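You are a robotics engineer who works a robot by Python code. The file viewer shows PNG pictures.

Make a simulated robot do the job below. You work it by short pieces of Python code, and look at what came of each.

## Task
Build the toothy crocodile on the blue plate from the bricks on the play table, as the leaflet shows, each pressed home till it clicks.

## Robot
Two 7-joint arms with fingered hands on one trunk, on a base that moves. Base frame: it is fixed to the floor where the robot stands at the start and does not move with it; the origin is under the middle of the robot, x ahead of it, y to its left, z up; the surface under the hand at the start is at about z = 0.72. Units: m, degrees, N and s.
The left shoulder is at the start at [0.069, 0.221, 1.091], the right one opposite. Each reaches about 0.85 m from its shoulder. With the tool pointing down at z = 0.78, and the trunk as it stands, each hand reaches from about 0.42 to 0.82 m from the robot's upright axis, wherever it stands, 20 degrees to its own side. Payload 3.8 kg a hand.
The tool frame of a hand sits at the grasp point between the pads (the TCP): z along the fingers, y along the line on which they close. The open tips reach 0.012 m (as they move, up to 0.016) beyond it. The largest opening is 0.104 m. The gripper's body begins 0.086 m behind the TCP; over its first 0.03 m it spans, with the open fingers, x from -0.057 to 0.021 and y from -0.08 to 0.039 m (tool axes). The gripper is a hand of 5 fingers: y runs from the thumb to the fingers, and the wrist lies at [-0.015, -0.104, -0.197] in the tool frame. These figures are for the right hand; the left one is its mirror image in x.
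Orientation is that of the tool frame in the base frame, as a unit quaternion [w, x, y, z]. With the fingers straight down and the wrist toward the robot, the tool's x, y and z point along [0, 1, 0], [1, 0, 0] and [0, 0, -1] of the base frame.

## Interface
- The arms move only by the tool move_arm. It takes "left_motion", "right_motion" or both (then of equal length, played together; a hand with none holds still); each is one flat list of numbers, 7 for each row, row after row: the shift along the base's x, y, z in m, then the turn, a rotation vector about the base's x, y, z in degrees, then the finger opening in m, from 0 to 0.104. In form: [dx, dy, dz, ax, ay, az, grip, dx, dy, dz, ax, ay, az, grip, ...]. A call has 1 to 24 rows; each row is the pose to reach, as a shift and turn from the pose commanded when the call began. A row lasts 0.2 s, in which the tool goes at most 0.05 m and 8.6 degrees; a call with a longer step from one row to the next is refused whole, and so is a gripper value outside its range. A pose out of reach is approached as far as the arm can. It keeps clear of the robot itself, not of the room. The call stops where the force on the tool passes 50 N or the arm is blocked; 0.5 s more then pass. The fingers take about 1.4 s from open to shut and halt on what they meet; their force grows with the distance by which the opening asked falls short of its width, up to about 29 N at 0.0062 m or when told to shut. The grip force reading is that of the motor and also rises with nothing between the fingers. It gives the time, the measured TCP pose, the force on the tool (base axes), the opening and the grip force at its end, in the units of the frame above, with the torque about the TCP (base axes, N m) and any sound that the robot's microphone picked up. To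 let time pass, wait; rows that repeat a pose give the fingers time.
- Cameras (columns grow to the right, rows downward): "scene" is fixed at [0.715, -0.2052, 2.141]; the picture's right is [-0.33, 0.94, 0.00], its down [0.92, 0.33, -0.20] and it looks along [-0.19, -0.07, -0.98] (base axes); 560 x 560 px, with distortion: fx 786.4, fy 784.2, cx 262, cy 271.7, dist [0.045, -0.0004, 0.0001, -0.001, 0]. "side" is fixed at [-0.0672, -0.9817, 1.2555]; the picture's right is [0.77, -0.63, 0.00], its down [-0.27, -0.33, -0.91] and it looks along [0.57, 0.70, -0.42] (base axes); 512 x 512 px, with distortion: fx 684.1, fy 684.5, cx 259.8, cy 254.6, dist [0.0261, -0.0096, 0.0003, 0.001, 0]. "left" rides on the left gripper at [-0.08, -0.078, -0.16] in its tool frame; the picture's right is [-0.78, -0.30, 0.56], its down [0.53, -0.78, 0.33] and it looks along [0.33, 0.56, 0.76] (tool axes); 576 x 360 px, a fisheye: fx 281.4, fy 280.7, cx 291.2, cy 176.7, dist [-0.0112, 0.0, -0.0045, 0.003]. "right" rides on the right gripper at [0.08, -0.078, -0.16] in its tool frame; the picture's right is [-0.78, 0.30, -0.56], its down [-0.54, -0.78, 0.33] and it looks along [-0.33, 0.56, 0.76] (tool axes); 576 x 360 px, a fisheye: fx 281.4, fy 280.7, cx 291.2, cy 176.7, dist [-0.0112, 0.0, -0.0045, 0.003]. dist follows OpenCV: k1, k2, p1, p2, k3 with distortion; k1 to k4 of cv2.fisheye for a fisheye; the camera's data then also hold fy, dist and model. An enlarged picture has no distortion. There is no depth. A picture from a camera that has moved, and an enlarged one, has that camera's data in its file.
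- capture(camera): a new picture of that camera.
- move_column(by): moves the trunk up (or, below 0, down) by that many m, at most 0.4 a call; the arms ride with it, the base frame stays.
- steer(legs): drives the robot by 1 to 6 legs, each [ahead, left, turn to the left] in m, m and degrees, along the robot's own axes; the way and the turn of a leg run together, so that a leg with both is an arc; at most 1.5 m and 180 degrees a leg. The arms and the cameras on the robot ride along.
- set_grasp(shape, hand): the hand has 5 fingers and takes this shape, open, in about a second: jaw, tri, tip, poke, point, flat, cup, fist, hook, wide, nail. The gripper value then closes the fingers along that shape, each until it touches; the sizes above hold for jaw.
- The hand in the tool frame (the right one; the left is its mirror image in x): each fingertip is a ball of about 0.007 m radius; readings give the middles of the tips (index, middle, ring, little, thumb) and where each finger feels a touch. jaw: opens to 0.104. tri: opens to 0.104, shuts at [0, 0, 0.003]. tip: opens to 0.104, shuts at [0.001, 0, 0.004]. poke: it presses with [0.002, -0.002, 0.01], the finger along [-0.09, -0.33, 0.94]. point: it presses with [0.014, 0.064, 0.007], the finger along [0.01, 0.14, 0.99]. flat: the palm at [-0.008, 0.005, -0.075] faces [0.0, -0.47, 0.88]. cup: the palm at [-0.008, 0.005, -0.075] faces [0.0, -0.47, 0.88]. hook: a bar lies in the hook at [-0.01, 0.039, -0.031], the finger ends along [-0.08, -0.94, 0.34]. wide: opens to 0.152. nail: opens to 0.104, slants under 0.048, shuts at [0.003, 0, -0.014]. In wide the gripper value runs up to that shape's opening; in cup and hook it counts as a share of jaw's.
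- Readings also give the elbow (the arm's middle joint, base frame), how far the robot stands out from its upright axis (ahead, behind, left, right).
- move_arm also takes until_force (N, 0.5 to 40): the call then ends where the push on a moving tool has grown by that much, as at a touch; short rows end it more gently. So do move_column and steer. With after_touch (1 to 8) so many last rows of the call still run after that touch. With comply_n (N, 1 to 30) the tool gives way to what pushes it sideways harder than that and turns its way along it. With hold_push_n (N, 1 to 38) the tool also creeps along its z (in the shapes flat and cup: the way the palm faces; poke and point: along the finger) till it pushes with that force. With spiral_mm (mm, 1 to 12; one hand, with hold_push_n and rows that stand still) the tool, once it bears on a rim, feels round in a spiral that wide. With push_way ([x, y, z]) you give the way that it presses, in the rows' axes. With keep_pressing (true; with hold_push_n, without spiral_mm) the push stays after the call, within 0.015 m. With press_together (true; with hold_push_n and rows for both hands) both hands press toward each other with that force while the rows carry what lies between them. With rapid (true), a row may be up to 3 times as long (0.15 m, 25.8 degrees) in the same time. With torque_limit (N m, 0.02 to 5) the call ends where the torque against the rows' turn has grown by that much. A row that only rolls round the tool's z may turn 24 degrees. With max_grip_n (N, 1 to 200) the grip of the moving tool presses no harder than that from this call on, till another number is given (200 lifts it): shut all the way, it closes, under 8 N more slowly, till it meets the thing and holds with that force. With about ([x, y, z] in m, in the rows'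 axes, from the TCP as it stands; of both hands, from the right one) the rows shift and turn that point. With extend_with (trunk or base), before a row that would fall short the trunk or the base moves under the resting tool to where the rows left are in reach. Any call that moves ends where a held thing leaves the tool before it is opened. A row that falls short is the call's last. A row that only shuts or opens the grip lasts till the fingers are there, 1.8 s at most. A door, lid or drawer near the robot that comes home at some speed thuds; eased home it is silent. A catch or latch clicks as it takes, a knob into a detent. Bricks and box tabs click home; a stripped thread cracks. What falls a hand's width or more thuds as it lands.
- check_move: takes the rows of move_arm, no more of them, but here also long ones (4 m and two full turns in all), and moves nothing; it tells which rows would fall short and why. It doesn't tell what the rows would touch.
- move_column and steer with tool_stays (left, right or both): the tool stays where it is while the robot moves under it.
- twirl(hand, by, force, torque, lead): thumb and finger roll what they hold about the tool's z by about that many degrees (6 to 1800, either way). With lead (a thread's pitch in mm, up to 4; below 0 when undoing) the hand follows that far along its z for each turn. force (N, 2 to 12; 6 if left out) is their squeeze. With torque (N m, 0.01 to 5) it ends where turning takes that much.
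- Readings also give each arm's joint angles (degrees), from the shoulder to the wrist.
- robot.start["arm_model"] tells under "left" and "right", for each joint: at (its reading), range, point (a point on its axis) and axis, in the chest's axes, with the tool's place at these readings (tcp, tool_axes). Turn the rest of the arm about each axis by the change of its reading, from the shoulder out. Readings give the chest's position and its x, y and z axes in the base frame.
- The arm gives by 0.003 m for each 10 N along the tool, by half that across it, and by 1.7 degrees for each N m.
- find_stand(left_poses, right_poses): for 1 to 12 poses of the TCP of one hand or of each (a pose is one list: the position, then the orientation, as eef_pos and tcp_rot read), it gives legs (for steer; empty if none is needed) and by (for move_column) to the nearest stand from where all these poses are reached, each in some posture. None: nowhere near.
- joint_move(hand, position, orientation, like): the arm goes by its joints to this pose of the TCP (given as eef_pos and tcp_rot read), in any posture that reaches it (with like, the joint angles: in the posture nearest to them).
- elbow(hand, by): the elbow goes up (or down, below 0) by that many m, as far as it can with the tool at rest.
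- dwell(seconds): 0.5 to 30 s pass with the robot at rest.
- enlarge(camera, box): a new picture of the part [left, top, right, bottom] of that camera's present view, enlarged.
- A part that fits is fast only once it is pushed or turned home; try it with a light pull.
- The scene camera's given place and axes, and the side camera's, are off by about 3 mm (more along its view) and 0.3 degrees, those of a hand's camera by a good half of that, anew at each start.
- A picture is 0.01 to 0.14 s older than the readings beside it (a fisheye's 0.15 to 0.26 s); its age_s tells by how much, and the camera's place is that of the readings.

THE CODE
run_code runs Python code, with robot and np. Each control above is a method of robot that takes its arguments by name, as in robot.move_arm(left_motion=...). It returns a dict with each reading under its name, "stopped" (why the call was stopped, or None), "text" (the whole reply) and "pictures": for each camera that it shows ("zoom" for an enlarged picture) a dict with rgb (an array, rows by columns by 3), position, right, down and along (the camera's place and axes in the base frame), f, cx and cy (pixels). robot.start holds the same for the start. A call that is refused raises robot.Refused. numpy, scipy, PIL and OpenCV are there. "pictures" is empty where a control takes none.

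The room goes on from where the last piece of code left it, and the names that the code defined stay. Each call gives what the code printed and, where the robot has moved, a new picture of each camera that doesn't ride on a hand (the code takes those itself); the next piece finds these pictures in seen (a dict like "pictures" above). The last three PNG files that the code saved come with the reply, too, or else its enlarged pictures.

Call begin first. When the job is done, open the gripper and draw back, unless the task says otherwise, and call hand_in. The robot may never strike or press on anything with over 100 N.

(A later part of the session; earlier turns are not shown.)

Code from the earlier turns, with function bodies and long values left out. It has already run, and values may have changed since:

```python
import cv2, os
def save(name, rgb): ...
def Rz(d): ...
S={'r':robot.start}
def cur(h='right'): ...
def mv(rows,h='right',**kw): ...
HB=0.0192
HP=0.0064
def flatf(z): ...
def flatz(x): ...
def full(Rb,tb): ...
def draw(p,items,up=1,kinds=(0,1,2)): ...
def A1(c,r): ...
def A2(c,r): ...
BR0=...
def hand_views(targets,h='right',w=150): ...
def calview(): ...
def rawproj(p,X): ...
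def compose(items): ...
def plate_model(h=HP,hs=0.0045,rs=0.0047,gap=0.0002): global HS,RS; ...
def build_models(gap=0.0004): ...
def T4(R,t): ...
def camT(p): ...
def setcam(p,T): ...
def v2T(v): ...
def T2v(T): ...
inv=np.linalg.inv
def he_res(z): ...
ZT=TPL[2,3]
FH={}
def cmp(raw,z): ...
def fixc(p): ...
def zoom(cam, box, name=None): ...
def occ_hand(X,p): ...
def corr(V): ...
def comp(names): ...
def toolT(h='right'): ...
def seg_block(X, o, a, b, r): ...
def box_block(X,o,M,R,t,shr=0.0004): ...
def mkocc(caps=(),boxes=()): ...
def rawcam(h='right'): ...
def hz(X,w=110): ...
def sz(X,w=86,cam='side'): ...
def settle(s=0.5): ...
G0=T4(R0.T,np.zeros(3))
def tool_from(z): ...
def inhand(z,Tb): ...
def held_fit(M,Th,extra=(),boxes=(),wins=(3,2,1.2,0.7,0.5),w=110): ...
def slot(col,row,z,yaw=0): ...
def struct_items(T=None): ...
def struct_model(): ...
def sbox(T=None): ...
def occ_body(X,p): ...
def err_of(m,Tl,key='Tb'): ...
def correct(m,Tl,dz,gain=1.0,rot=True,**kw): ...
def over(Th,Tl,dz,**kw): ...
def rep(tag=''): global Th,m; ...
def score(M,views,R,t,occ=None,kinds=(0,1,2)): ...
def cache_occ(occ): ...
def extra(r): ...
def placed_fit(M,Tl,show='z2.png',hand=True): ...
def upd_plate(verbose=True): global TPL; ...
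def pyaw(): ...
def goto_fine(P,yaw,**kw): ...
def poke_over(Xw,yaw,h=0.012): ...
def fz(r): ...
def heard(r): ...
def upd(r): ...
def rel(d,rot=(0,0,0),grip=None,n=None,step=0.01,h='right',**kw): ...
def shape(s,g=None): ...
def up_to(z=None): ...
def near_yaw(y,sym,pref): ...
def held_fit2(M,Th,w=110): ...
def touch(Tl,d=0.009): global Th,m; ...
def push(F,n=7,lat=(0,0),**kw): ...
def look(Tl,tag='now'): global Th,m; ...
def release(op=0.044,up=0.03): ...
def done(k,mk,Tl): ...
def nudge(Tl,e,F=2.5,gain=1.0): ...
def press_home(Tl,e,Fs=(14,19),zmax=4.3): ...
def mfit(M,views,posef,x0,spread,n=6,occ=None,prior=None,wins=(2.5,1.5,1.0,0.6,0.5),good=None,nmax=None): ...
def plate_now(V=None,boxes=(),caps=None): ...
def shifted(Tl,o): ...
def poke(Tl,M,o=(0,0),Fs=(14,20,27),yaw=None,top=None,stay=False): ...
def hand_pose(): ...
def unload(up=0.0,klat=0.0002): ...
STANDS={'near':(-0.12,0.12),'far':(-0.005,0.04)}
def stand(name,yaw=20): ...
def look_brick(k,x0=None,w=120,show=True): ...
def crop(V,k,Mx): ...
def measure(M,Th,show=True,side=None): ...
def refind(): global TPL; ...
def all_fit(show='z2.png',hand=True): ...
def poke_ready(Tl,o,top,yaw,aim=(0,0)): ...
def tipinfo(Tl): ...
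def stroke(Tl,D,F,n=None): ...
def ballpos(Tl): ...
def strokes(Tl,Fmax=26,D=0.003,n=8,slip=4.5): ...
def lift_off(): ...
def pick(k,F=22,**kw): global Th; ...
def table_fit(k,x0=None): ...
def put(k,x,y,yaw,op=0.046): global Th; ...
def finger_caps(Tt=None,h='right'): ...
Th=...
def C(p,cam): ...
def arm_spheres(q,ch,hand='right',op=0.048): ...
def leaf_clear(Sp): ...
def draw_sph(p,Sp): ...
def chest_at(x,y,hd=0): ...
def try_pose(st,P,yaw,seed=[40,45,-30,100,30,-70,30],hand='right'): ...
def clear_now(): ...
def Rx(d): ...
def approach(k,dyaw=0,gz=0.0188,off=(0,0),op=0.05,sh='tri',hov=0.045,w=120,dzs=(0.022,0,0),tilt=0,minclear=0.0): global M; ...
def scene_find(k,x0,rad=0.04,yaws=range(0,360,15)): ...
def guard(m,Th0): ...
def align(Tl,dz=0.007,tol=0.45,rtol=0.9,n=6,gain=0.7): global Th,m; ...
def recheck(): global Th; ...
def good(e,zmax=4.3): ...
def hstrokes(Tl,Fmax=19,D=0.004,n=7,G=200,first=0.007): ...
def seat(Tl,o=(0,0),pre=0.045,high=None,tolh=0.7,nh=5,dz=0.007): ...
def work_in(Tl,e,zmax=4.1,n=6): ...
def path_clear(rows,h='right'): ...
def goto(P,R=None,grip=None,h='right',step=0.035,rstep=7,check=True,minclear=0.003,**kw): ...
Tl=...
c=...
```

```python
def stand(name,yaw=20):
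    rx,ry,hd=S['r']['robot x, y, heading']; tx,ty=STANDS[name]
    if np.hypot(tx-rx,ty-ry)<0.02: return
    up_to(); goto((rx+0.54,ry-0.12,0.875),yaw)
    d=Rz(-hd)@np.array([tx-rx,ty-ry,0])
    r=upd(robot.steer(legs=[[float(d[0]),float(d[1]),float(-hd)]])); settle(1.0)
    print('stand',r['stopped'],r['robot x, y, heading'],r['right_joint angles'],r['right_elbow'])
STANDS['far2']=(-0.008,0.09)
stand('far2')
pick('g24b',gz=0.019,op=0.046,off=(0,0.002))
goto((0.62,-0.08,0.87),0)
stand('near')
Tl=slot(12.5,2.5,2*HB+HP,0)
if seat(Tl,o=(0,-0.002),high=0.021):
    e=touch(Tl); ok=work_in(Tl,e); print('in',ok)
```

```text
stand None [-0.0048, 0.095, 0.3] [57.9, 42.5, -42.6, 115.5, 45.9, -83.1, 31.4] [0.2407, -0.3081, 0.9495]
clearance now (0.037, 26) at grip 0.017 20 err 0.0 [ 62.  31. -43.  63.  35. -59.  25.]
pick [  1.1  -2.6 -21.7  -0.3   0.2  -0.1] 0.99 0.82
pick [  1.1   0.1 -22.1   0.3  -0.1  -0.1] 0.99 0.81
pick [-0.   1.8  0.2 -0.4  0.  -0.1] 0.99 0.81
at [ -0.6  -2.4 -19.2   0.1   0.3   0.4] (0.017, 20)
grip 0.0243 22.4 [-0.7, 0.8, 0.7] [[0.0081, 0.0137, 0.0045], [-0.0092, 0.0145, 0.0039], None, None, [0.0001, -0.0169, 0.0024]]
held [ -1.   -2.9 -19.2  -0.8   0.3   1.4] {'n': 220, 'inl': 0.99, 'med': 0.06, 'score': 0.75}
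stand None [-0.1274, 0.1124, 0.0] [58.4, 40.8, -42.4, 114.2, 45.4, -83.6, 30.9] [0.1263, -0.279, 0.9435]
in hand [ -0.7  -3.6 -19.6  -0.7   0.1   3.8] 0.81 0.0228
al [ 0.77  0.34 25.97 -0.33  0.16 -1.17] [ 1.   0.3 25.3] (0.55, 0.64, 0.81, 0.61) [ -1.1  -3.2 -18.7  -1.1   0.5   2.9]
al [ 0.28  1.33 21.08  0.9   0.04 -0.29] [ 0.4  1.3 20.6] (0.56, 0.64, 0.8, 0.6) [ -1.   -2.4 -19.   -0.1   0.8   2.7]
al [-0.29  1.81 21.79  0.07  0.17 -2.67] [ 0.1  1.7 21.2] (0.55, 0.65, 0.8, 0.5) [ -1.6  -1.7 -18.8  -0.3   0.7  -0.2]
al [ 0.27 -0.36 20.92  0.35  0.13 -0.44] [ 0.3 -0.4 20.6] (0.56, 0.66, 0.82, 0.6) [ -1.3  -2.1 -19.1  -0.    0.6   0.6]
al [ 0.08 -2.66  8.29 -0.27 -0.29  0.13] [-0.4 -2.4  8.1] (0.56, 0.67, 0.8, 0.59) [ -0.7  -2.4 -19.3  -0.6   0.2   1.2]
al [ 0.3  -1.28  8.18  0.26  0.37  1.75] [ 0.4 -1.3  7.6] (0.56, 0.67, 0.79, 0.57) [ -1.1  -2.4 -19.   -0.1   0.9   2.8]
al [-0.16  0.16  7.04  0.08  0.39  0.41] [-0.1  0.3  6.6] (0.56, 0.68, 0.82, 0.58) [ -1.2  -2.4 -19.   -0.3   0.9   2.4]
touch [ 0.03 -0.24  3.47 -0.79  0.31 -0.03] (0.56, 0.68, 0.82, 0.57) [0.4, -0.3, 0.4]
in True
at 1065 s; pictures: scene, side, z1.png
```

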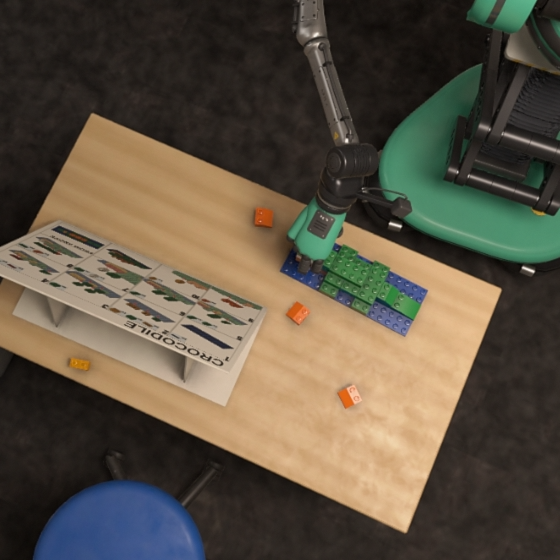

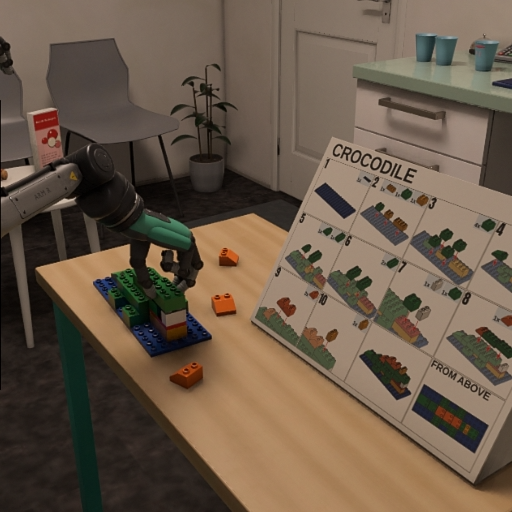

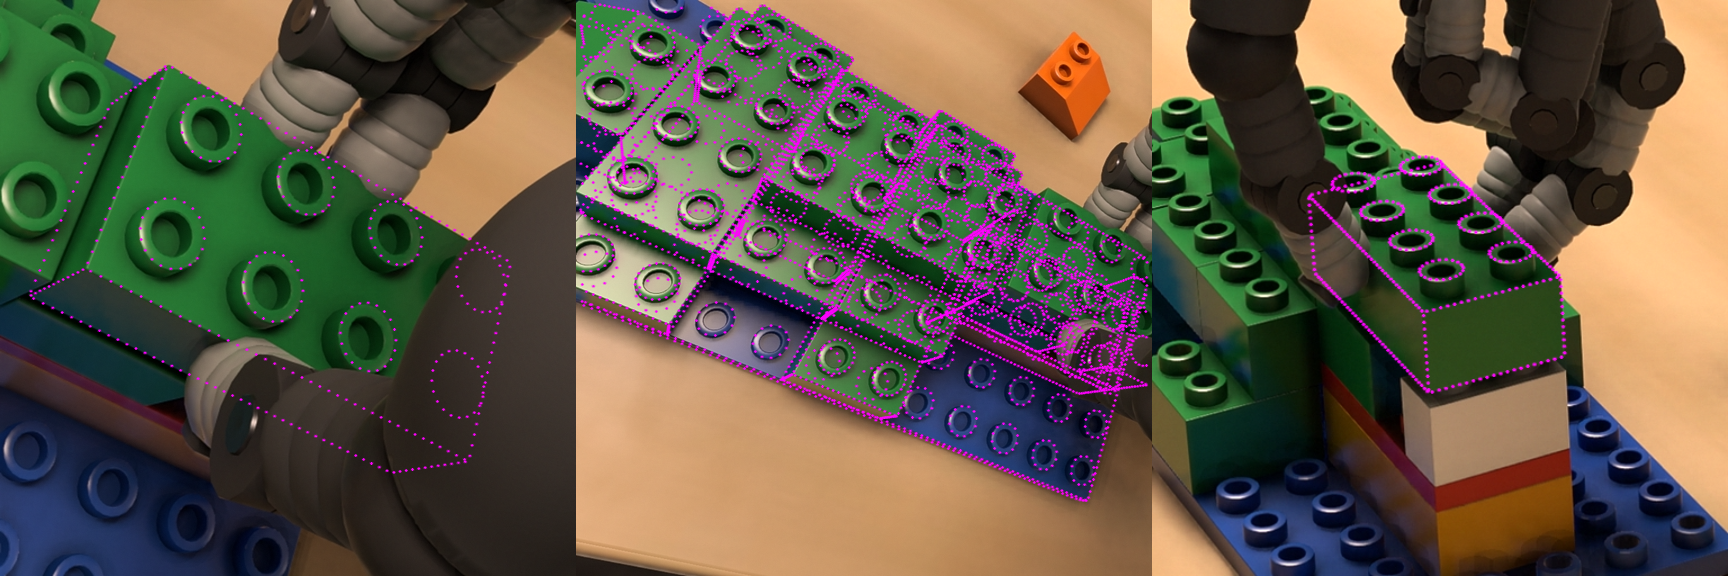

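```python
c=hstrokes(Tl,Fmax=25,D=0.004,n=8); print('click',c)
release(op=0.044); v=done('g24b','24',Tl)
if c:
    pick('osC',sh='tip',gz=0.0192,off=(0,-0.003),op=0.046,F=18)
    Tl=slot(5.5,2.5,2*HB,0)
    if seat(Tl,o=(0,0.002),high=0.027):
        e=touch(Tl); ok=work_in(Tl,e); print('in',ok)
```

```text
stroke [-1.6, 0.0, 11.0] [0.0, 0.05, 0.04]
now [ 0.09 -0.2   2.87 -0.57  0.12  0.05] (0.57, 0.67, 0.83, 0.58) [ -1.3  -3.  -18.1  -0.9   1.    1.8]
HEARD click
stroke [-0.9, 0.4, 13.1] [0.04, 0.04, 0.04]
now [ 0.15 -0.27 -0.09 -0.62 -0.18 -0.04] (0.56, 0.66, 0.79, 0.56) [ -1.4  -3.  -18.   -1.    0.8   1.7]
click True
   unload [-1.8  0.2 12.7] 0.0 [0.3822, -0.2194, 0.7893]
   unload [ 0.4 -0.4  6.3] 0.04 [0.3821, -0.2194, 0.7897]
   unload [1.4 0.7 2.7] 0.04 [0.3818, -0.2181, 0.7901]
   unload [ 0.7 -0.1 -1.8] -0.02 [0.3819, -0.2182, 0.7903]
plate [ 391.82 -141.58   -8.83] [-0.47 -0.01 -0.16] {'n': 8273, 'inl': 0.77, 'med': 0.131, 'score': 0.57}
placed g24b [ 0.12  0.03  0.06  0.18 -0.06  0.1 ] {'n': 527, 'inl': 0.84, 'med': 0.139, 'score': 0.56}
clearance now (0.157, 51) at grip 0.098 51 err 0.0 [ 27.  96. -46. 103.  97. -22. -11.]
pick [ -1.1  -0.1 -20.1   0.2  -0.   -0.1] 0.87 0.82
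pick [ -0.2  -0.7 -23.7   0.2   0.   -0.2] 0.92 0.83
pick [ 0.1 -1.   0.9 -0.4 -0.1 -0.1] 0.94 0.86
at [ -0.3   3.2 -19.8   0.1  -0.1   0.3] (0.099, 51)
grip 0.0246 17.8 [0.2, 0.1, 1.2] [[0.0073, 0.015, 0.0048], None, None, None, [-0.0009, -0.0163, 0.0036]]
held [ -0.3   5.5 -19.8   2.5   0.9   1.3] {'n': 151, 'inl': 0.97, 'med': 0.057, 'score': 0.83}
in hand [ -0.6   6.1 -19.8   3.    1.2   0.8] 0.81 0.0221
al [-0.96 -1.02 33.65  0.04 -0.12 -0.06] [-1.  -1.  33.6] (0.49, 0.59, 0.85, 0.57) [ -0.7   6.1 -19.5   2.7   1.3   0.9]
al [ 0.34  0.45 28.26 -0.16 -0.29 -0.04] [ 0.3  0.5 28.2] (0.49, 0.61, 0.84, 0.6) [ -0.6   6.1 -19.5   2.5   1.1   0.9]
al [-0.89  3.35  9.25  1.16 -0.41  0.83] [-0.9  3.4  9.3] (0.49, 0.6, 0.88, 0.7) [ -1.    7.9 -19.5   3.9   1.1   1.7]
al [ 0.19  0.1   6.99 -0.08 -0.02  0.26] [0.1 0.2 7.2] (0.5, 0.62, 0.88, 0.67) [ -1.    7.9 -19.4   4.    1.    1.7]
touch [ 1.99  1.32  4.67  0.47 -0.97 -5.85] (0.51, 0.61, 0.84, 0.71) [0.7, 0.7, 1.6]
nudged [ 0.36  0.27  4.59  0.03 -0.31  2.25] (0.5, 0.61, 0.86, 0.66) [ -0.9   6.6 -19.    4.    0.8  -2.4]
nudged [ 0.09  0.29  4.27 -0.5  -0.2   2.07] (0.49, 0.61, 0.84, 0.61) [ -1.2   5.3 -18.9   3.6   0.9   0.2]
nudged [-0.09  0.2   3.83 -0.86 -0.25  0.42] (0.49, 0.62, 0.87, 0.68) [ -1.4   5.5 -19.    3.2   0.8   0.4]
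in True
at 1110 s; pictures: scene, side, z2.png, z1.png
```

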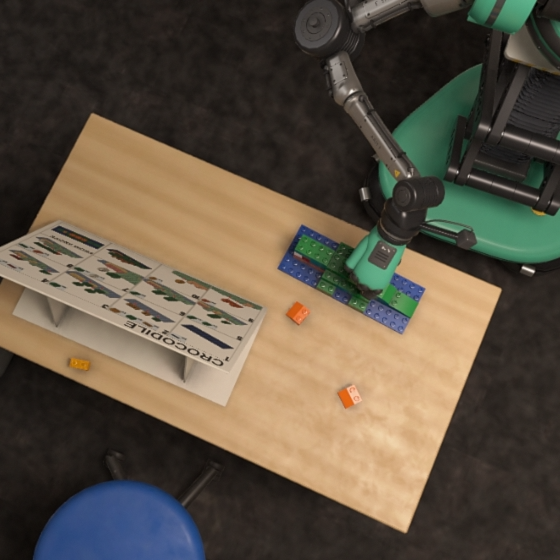

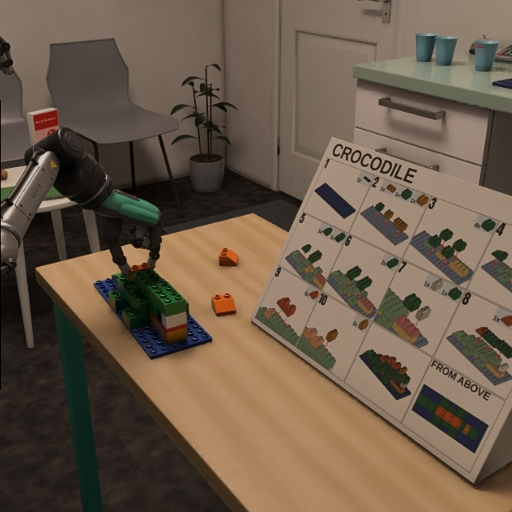

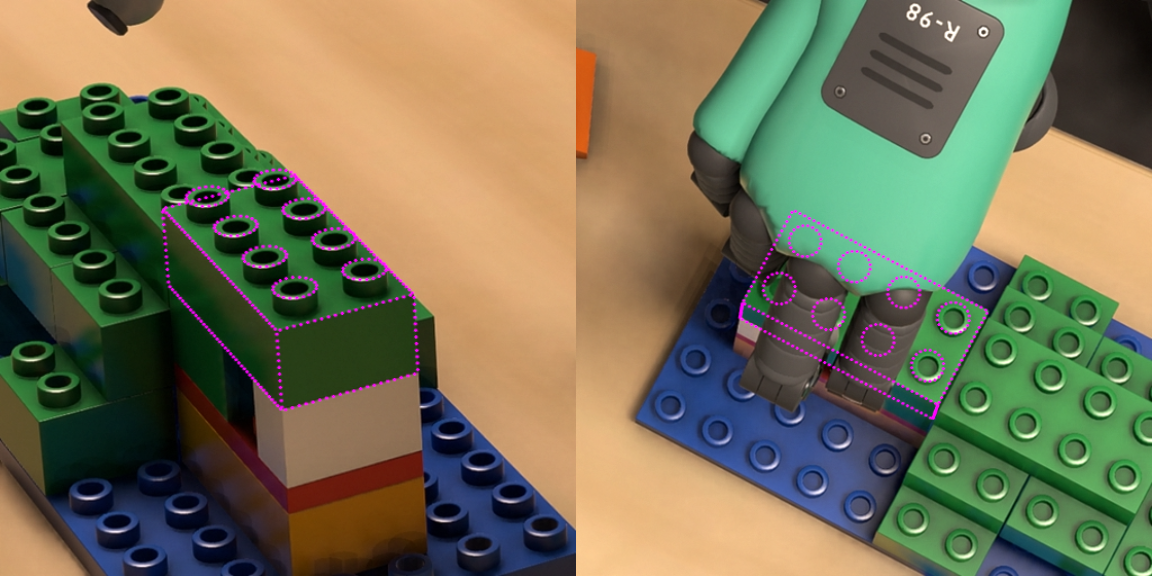

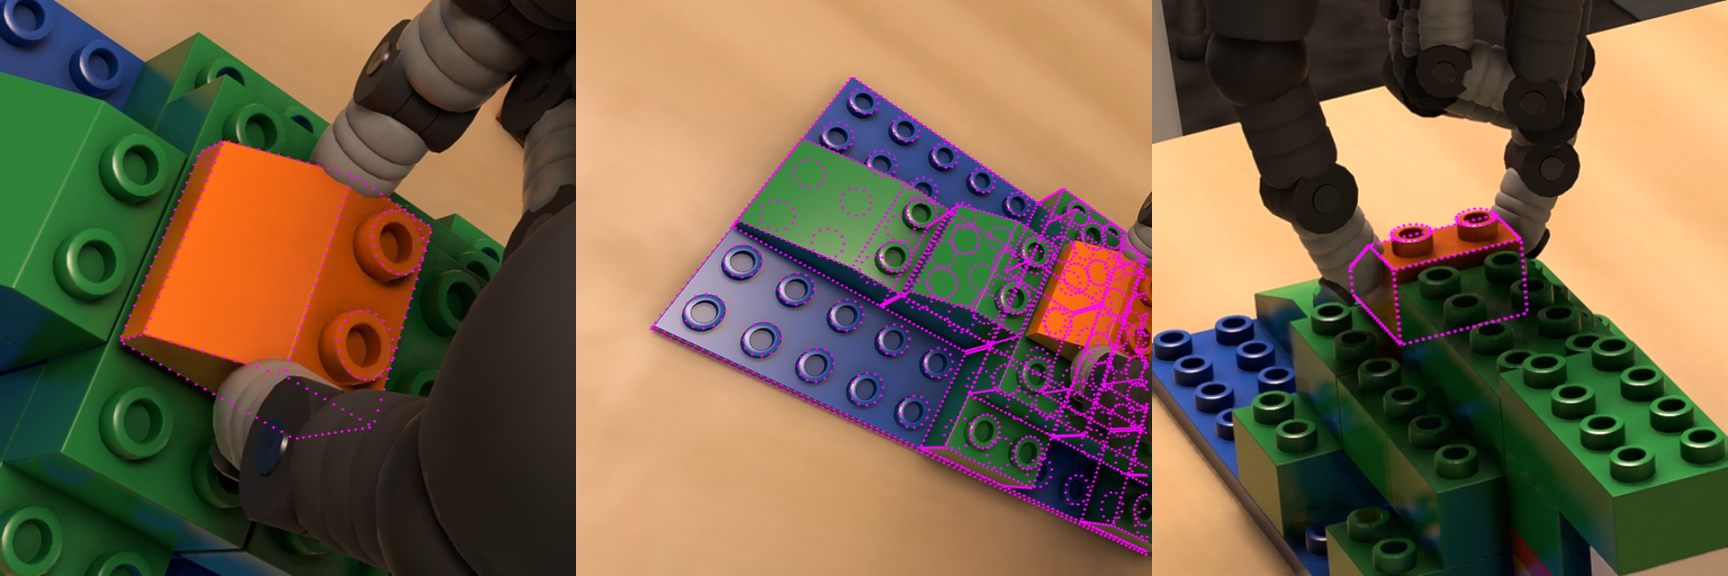

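```python
c=hstrokes(Tl,Fmax=18,G=24,D=0.0035); print('click',c)
```

```text
stroke [-0.5, -0.6, 9.5] [0.01, 0.05, -0.05]
now [-0.12  0.18  3.16 -0.62 -1.88  0.01] (0.5, 0.61, 0.85, 0.68) [ -1.4   4.1 -18.2   3.3  -0.6  -0.5]
stroke [-1.2, -1.1, 12.6] [0.01, 0.07, -0.04]
now [-0.04  0.29  0.57  0.18 -1.06  0.57] (0.5, 0.62, 0.87, 0.49) [ -1.7   4.6 -18.    4.1   0.2   0.3]
HEARD click
stroke [-2.4, -1.2, 16.8] [0.06, 0.21, -0.04]
now [-0.02  0.16  0.35  0.22 -0.27  0.75] (0.49, 0.61, 0.88, 0.5) [ -1.6   4.2 -17.5   4.1   1.    0.5]
click True
at 1116 s; pictures: scene, side, z1.png
```

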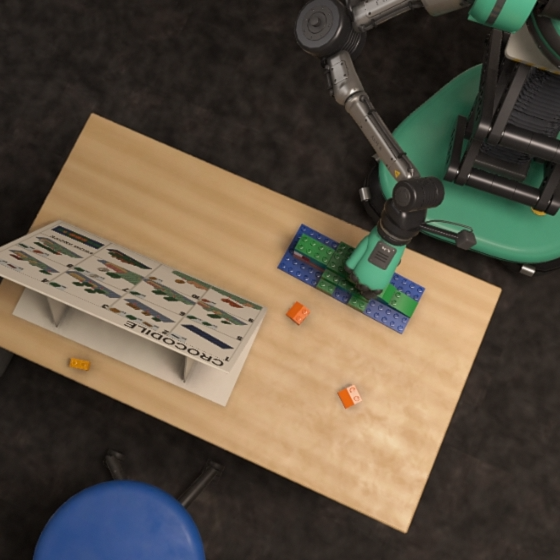

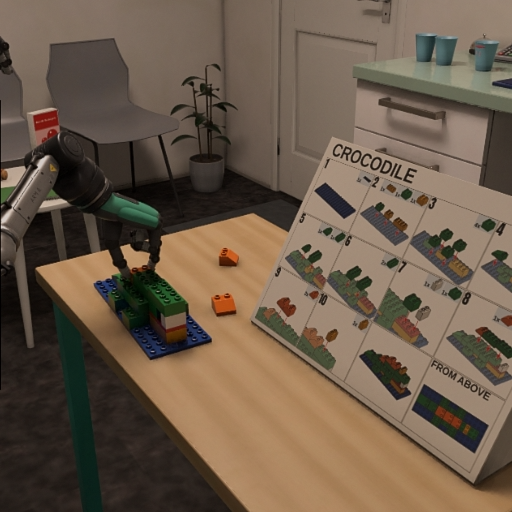

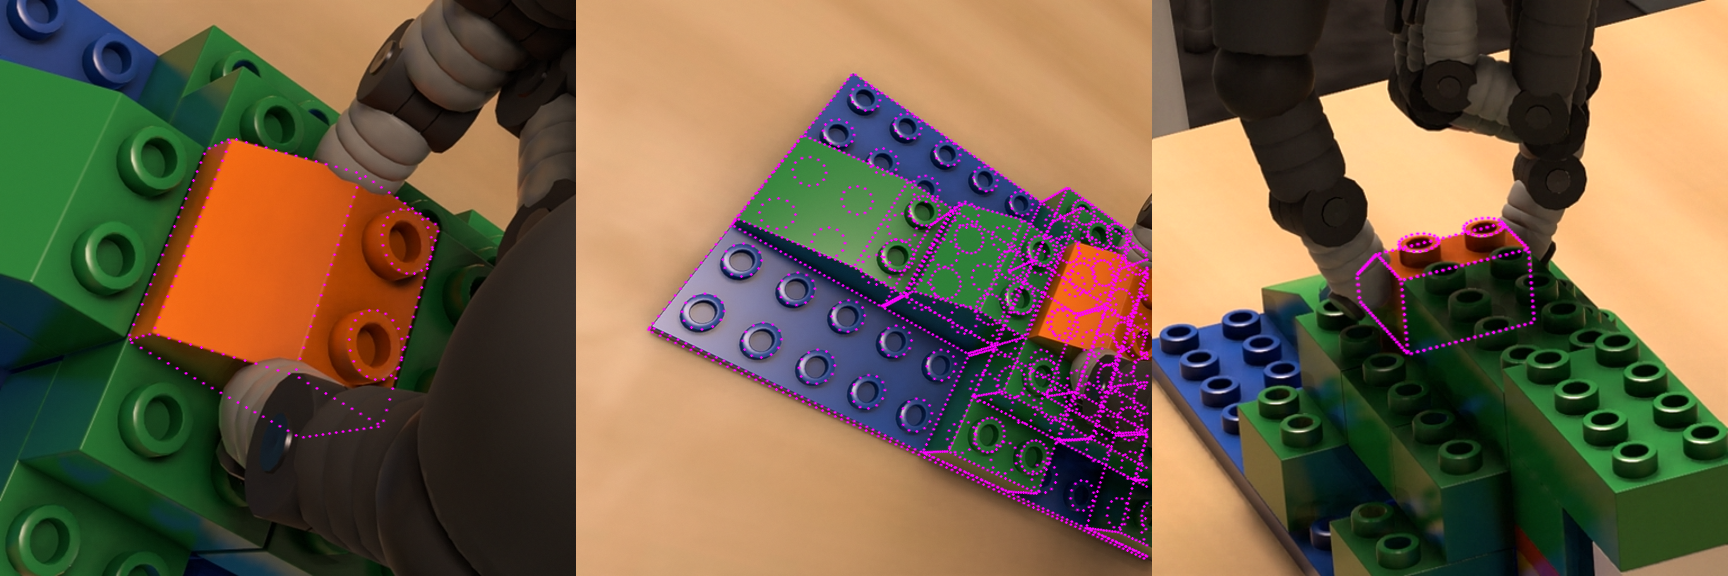

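```python
release(op=0.044); v=done('osC','s22',Tl)
ZS=0.865
stand('right')
pick('osA',sh='tip',dyaw=180,gz=0.017,off=(0,-0.004),op=0.046,F=12); print(S['r']['right_fingertips'])
def put(k,x,y,yaw,op=0.046,zs=0.80):
    global Th
    up_to(); Tb=T4(Rz(yaw),np.array([x,y,ZT])); T=Tb@inv(Th)@inv(G0)
    goto((T[0,3],T[1,3],ZS),30); goto((T[0,3],T[1,3],zs),30); goto((T[0,3],T[1,3],zs),T[:3,:3]); settle(); recheck()
    T=Tb@inv(Th)@inv(G0); goto(T[:3,3]+[0,0,0.008],T[:3,:3],step=0.015); settle()
    r=rel((0,0,-0.014),n=14,until_force=2.5); settle()
    if not r['stopped']: print('no touch')
    unload(); mv([[0,0,0,0,0,0,op]]); settle(); rel((0,0,0.035),step=0.007); settle()
    table_fit(k,[x*1e3,y*1e3,yaw]); up_to(zs); goto(cur()[0],30); up_to()
put('osA',0.37,-0.47,-74)
```

```text
unload [-2.9 -1.5 18.2] -0.07 [0.3952, -0.1181, 0.7837]
   unload [-0.7 -0.9  5.5] -0.01 [0.3954, -0.1202, 0.7836]
   unload [1.5 1.2 1.9] 0.0 [0.3935, -0.1196, 0.7844]
   unload [-0.5 -0.1  0.6] 0.0 [0.3952, -0.1186, 0.7847]
plate [ 389.25 -146.28   -8.83] [0.44 1.21 0.29] {'n': 8398, 'inl': 0.77, 'med': 0.133, 'score': 0.54}
placed osC [0.11 0.35 0.12 0.17 0.06 0.09] {'n': 170, 'inl': 0.86, 'med': 0.081, 'score': 0.43}
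stand None [-0.1114, -0.0208, -0.1] [54.0, 39.7, -38.3, 115.5, 43.4, -84.8, 28.3] [0.135, -0.4107, 0.9325]
clearance now (0.052, 51) at grip 0.011 34 err 0.0 [ 46.  34. -44.  97.  16. -81.  60.]
pick [  2.4   1.2 -22.3   0.1   0.   -0.9] 0.96 0.79
pick [  0.1  -0.1 -20.2   0.   -0.   -0. ] 0.96 0.78
pick [-0.1  0.5 -1.9  0.1 -0.1 -0.1] 0.96 0.72
at [  0.3  -4.6 -16.8   0.    0.  179.9] (0.011, 34)
grip 0.0262 12.1 [-0.4, 0.0, -0.9] [[0.0, 0.015, 0.0046], None, None, None, [-0.0002, -0.0167, 0.0031]]
held [  -0.9   -4.4  -16.5   -0.4    1.3 -179.1] {'n': 151, 'inl': 0.96, 'med': 0.045, 'score': 0.71}
[[0.0002, 0.0185, 0.0042], [-0.0077, -0.0018, -0.0586], [-0.0247, -0.0055, -0.0663], [-0.0366, -0.0048, -0.0695], [0.0003, -0.021, 0.0023]]
in hand [  -0.9   -4.6  -17.    -0.8    0.8 -179.1] 0.84 0.0262
   unload [0.3 0.  1.6] -0.01 [0.3665, -0.4719, 0.7371]
   unload [-0.4 -0.1  0.9] 0.0 [0.3665, -0.4719, 0.7371]
table osA [ 373.2 -471.   -74.1  718.9] {'n': 181, 'inl': 0.98, 'med': 0.073, 'score': 0.64}
at 1167 s; pictures: scene, side, z2.png, z1.png
```

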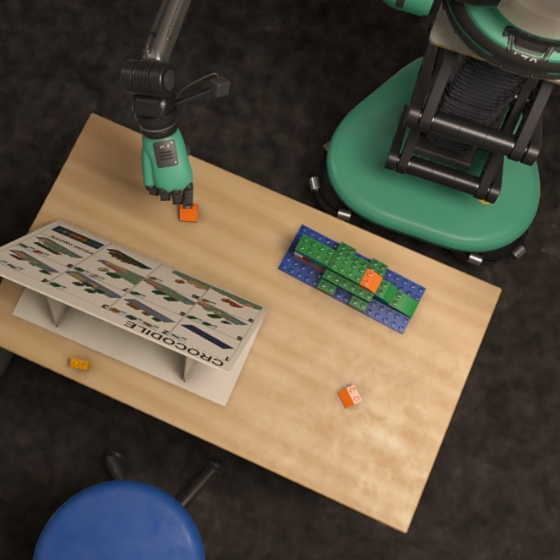

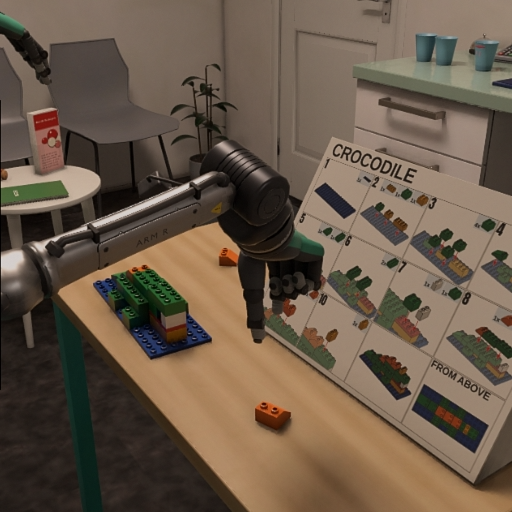

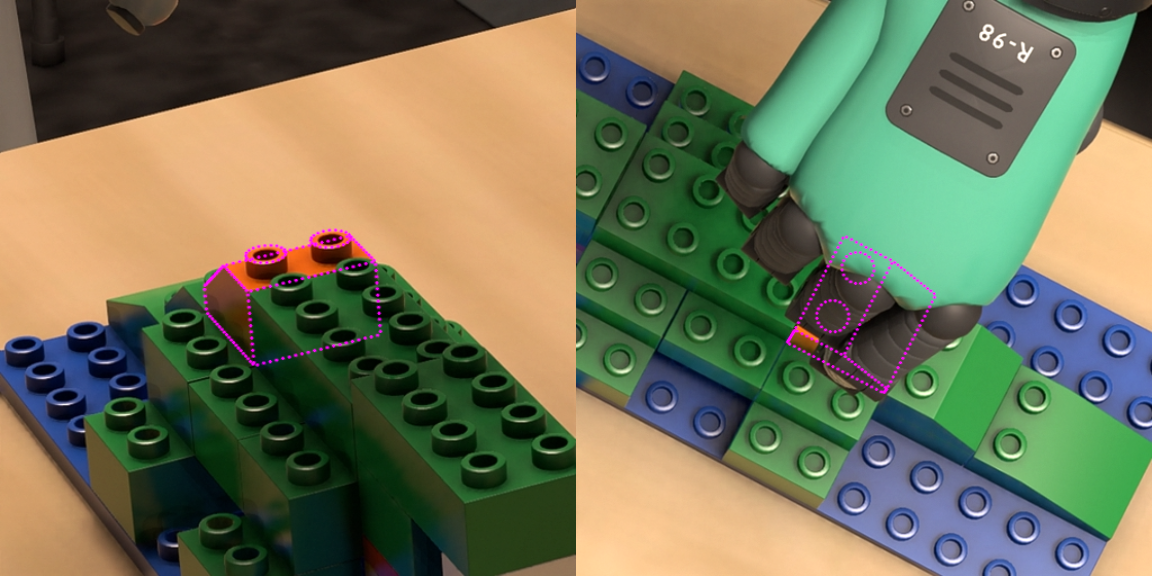

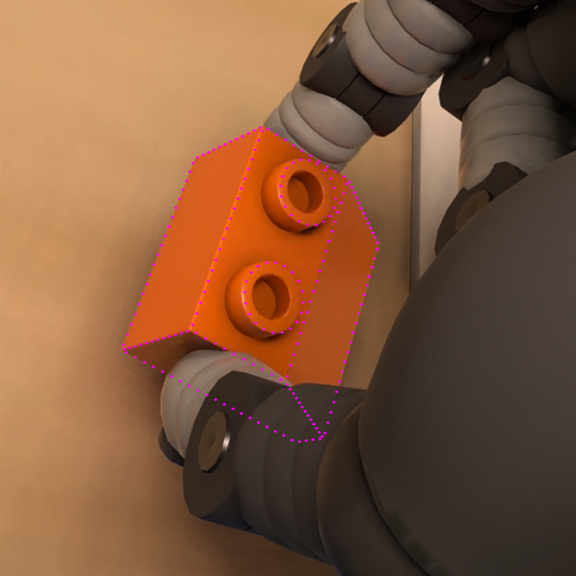

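```python
print(STANDS, BR0['y21'], BR0['osB'])
a=robot.capture(camera='scene')['pictures']['scene']['rgb']; b=robot.capture(camera='side')['pictures']['side']['rgb']
save('z1.png',cv2.resize(a,(1120,1120))); save('z2.png',cv2.resize(b,(1024,1024)))
```

```text
{'near': (-0.12, 0.12), 'far': (-0.005, 0.04), 'right': (-0.11, -0.02), 'mid': (-0.075, 0.13), 'mid2': (-0.05, 0.12), 'far2': (-0.008, 0.09)} ('21', 708, -556, -85) ('s22', 603.2, -80.80000000000001, -135)
at 1167 s; pictures: z1.png, z2.png
```

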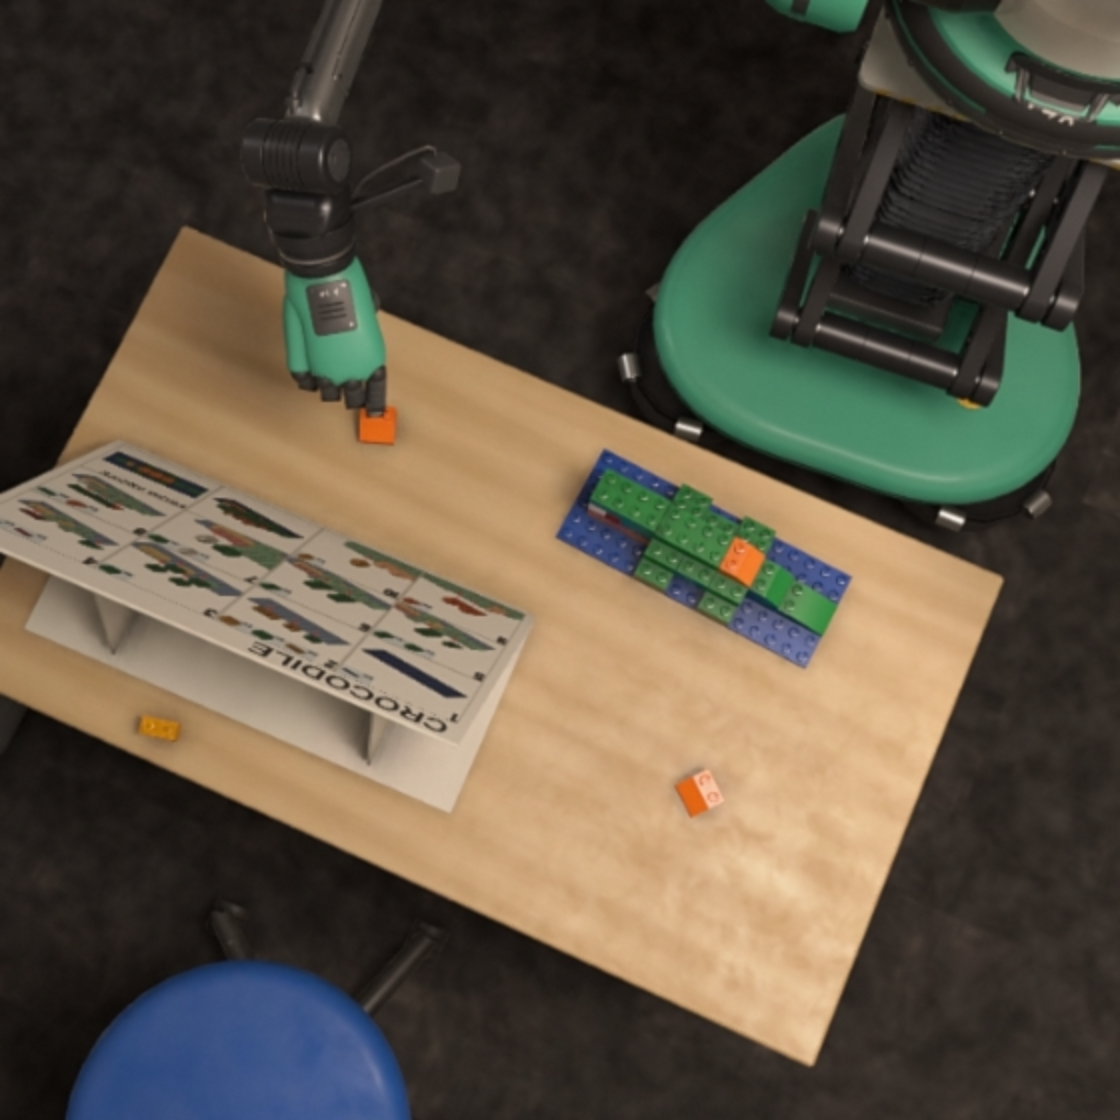

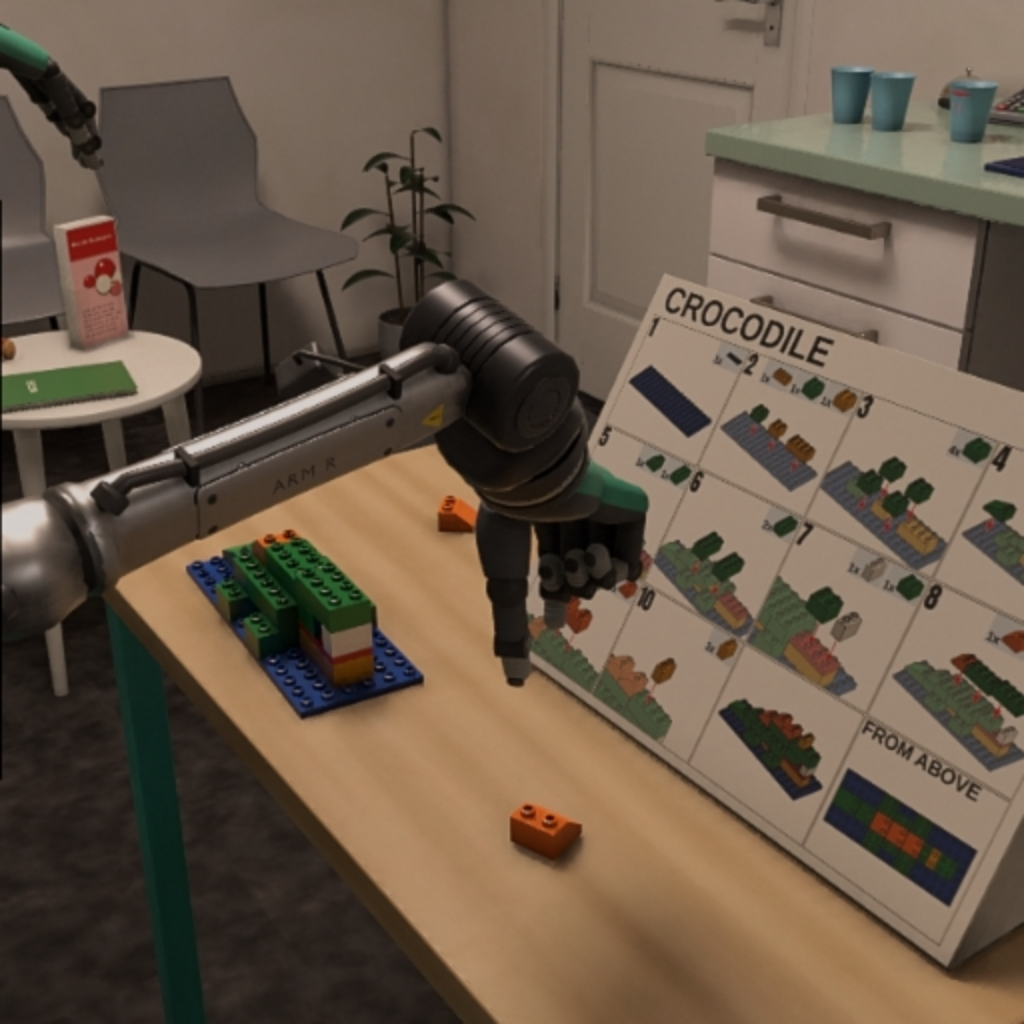

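```python
pick('osB',sh='tip',dyaw=180,gz=0.017,off=(0,-0.004),op=0.046,F=12)
```

```text
clearance now (0.11, 20) at grip 0.061 20 err 0.0 [ 70.   9. -44.  43.  58. -57. -30.]
pick [  0.9   2.7 -25.8   0.2   0.1  -0.2] 1.0 0.8
pick [  0.3  -1.6 -20.5   0.1   0.   -0.3] 0.93 0.74
pick [-0.6  0.2  1.   0.1  0.1 -0.4] 0.95 0.77
at [ -0.   -4.4 -17.4   0.5   0.4 180. ] (0.061, 20)
grip 0.0259 11.7 [0.5, 0.4, -0.2] [[0.0, 0.0139, 0.0038], None, None, None, [0.0003, -0.0182, 0.0027]]
held [ -1.6  -4.7 -17.5  -0.2   0.6 180. ] {'n': 160, 'inl': 0.97, 'med': 0.044, 'score': 0.81}
at 1183 s; pictures: scene, side, z1.png
```

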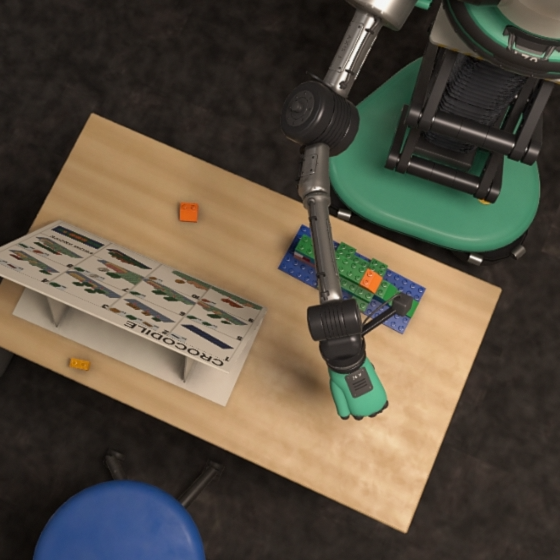

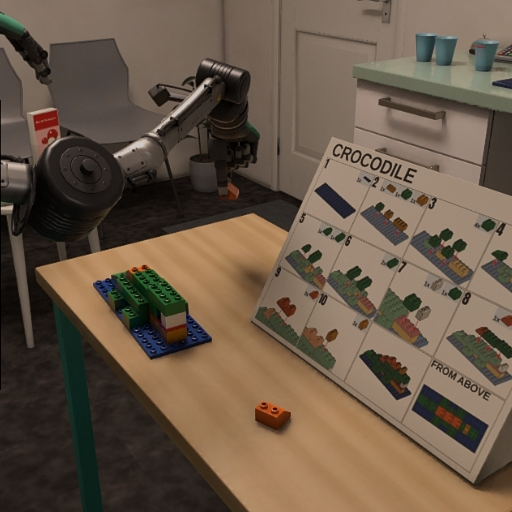

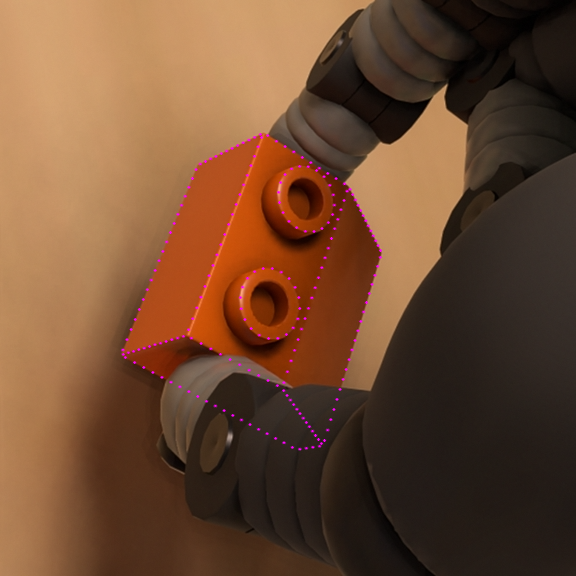

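```python
put('osB',0.37,-0.39,-74); print(FH['osB'])
```

```text
in hand [  -1.8   -4.9  -17.5    0.3   -0.3 -179.4] 0.85 0.0235
   unload [-0.5 -0.8  1.4] 0.04 [0.3641, -0.3913, 0.7376]
table osB [ 370.  -390.4  -73.9  718.7] {'n': 180, 'inl': 0.97, 'med': 0.065, 'score': 0.65}
[ 370.04981685 -390.40419035  -73.85257259]
at 1203 s; pictures: scene, side, 2750_zoom.png, 2761_zoom.png, 2762_zoom.png
```

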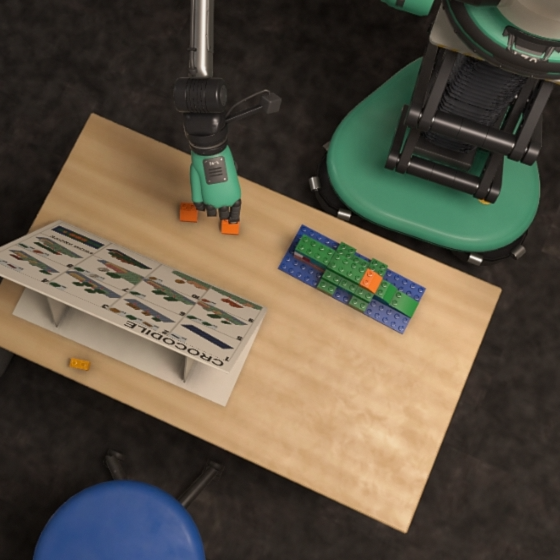

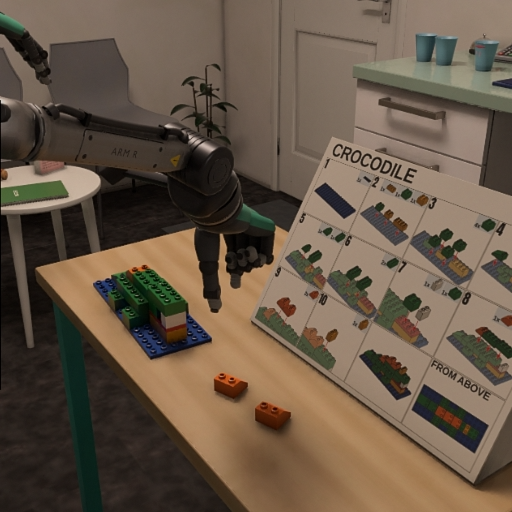

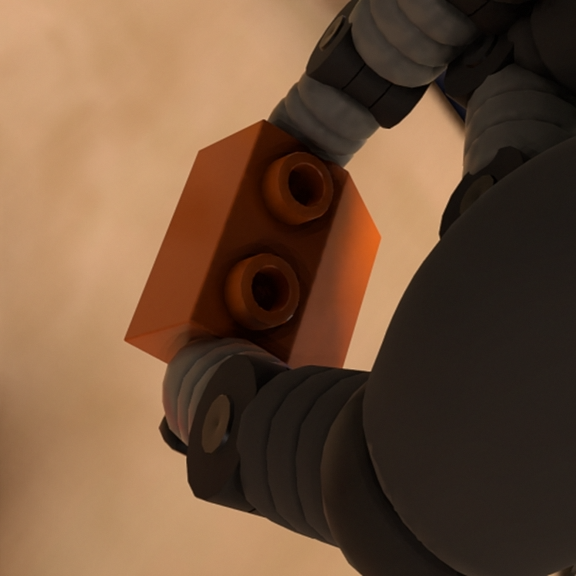

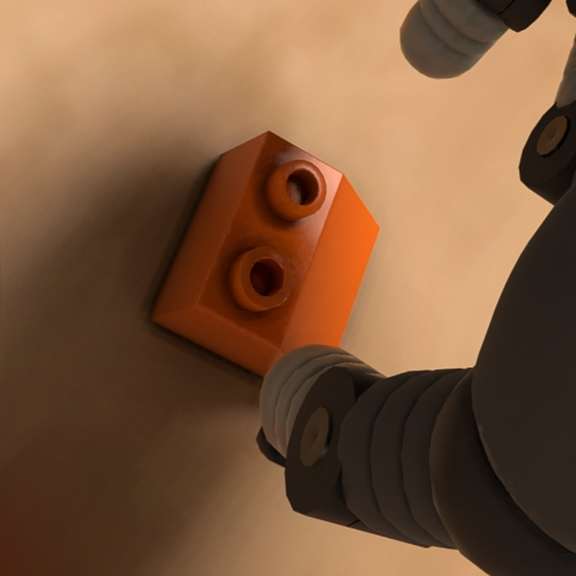

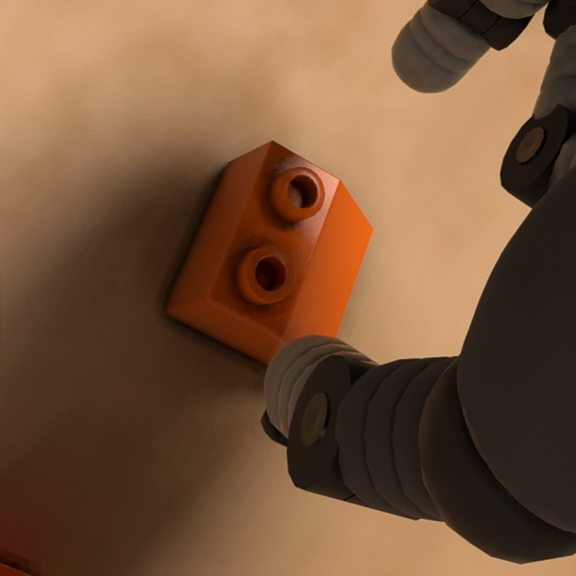

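```python
stand('near'); print(FH['osB'])
pick('osB',sh='tip',dyaw=0,gz=0.0175,off=(0,-0.003),op=0.046,F=14)
```

```text
stand None [-0.1234, 0.1264, 0.2] [-40.2, 137.8, 43.2, 115.4, 71.9, -37.3, 62.0] [0.1443, -0.2799, 1.2117]
[ 370.04981685 -390.40419035  -73.85257259]
clearance now (0.15, 56) at grip 0.084 57 err 0.0 [-45. 115.  21.  98.  58. -62. 119.]
pick [ -0.2  -0.7 -19.5  -0.   -0.1   0. ] 0.89 0.75
pick [ -0.3  -0.2 -23.    0.   -0.1  -0. ] 0.88 0.75
pick [-0.1  1.1 -0.2  0.2 -0.1 -0. ] 0.91 0.75
at [ -0.1   4.2 -17.8   0.2  -0.1  -0. ] (0.088, 57)
grip 0.0262 13.7 [0.6, 0.2, -0.2] [[-0.0008, 0.0144, 0.0037], None, None, None, [0.0013, -0.0175, 0.0026]]
held [ -1.4   4.4 -16.6   0.2  -1.   -0.2] {'n': 157, 'inl': 0.93, 'med': 0.05, 'score': 0.69}
at 1224 s; pictures: scene, side, z1.png
```

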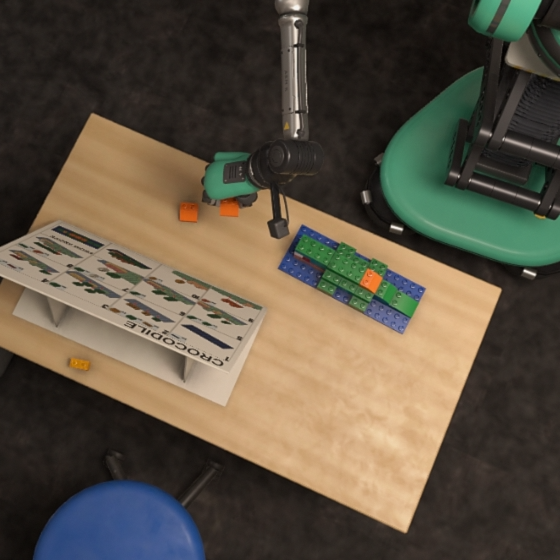

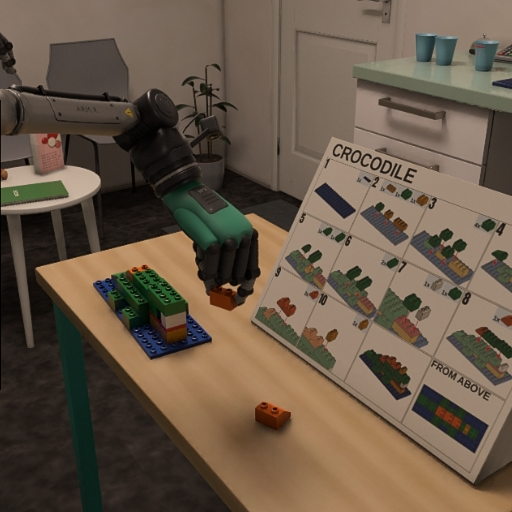

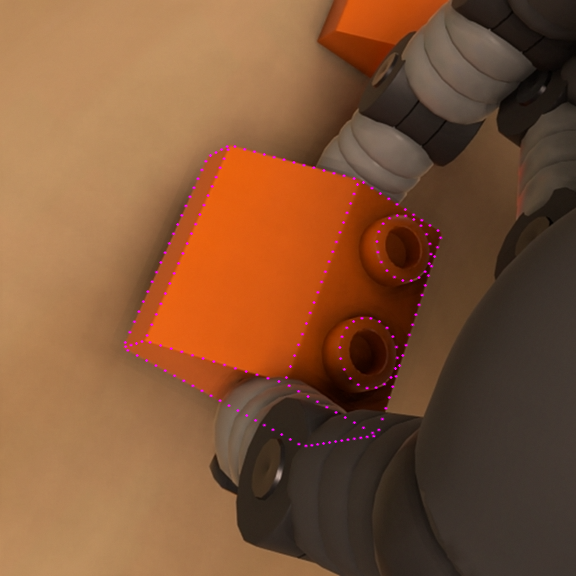

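```python
Tl=slot(9.5,2.5,3*HB,0)
print(seat(Tl,o=(0,0.002),high=0.015))
```

```text
in hand [ -1.5   4.4 -16.5   0.8  -0.8   0.4] 0.83 0.0254
al [-0.5  -0.01 18.91 -0.77  0.39  1.45] [-0.5  0.  18.7] (0.5, 0.62, 0.88, 0.59) [ -1.5   4.1 -16.2   0.   -0.2   1.8]
al [ 0.85 -0.26 15.18  0.19 -0.08 -1.09] [ 0.9 -0.3 15. ] (0.51, 0.63, 0.86, 0.59) [ -1.4   4.6 -16.    0.4  -0.2   0.6]
al [ 0.6   0.83 15.11  0.17 -0.03 -0.24] [ 0.6  0.8 14.9] (0.5, 0.62, 0.88, 0.6) [ -1.4   4.6 -16.    0.4  -0.1   0.6]
al [-0.38  0.15 14.95  0.18 -0.08 -0.22] [-0.4  0.2 14.8] (0.5, 0.63, 0.88, 0.6) [ -1.4   4.6 -16.1   0.4  -0.2   0.6]
al [-0.63  2.23  8.82  0.32 -0.03 -0.26] [-0.7  2.3  8.7] (0.5, 0.63, 0.88, 0.63) [ -1.4   4.6 -16.    0.5  -0.1   0.6]
al [ 0.6   0.53  6.66 -0.19 -0.29  0.24] [0.6 0.6 6.6] (0.51, 0.62, 0.88, 0.57) [ -1.3   4.6 -16.1   0.5  -0.2   0.6]
al [-0.37  0.19  6.8  -0.12  0.11 -0.09] [-0.4  0.3  6.8] (0.51, 0.62, 0.88, 0.59) [ -1.4   4.5 -16.1   0.4  -0.2   0.5]
True
at 1236 s; pictures: scene, side, z1.png
```

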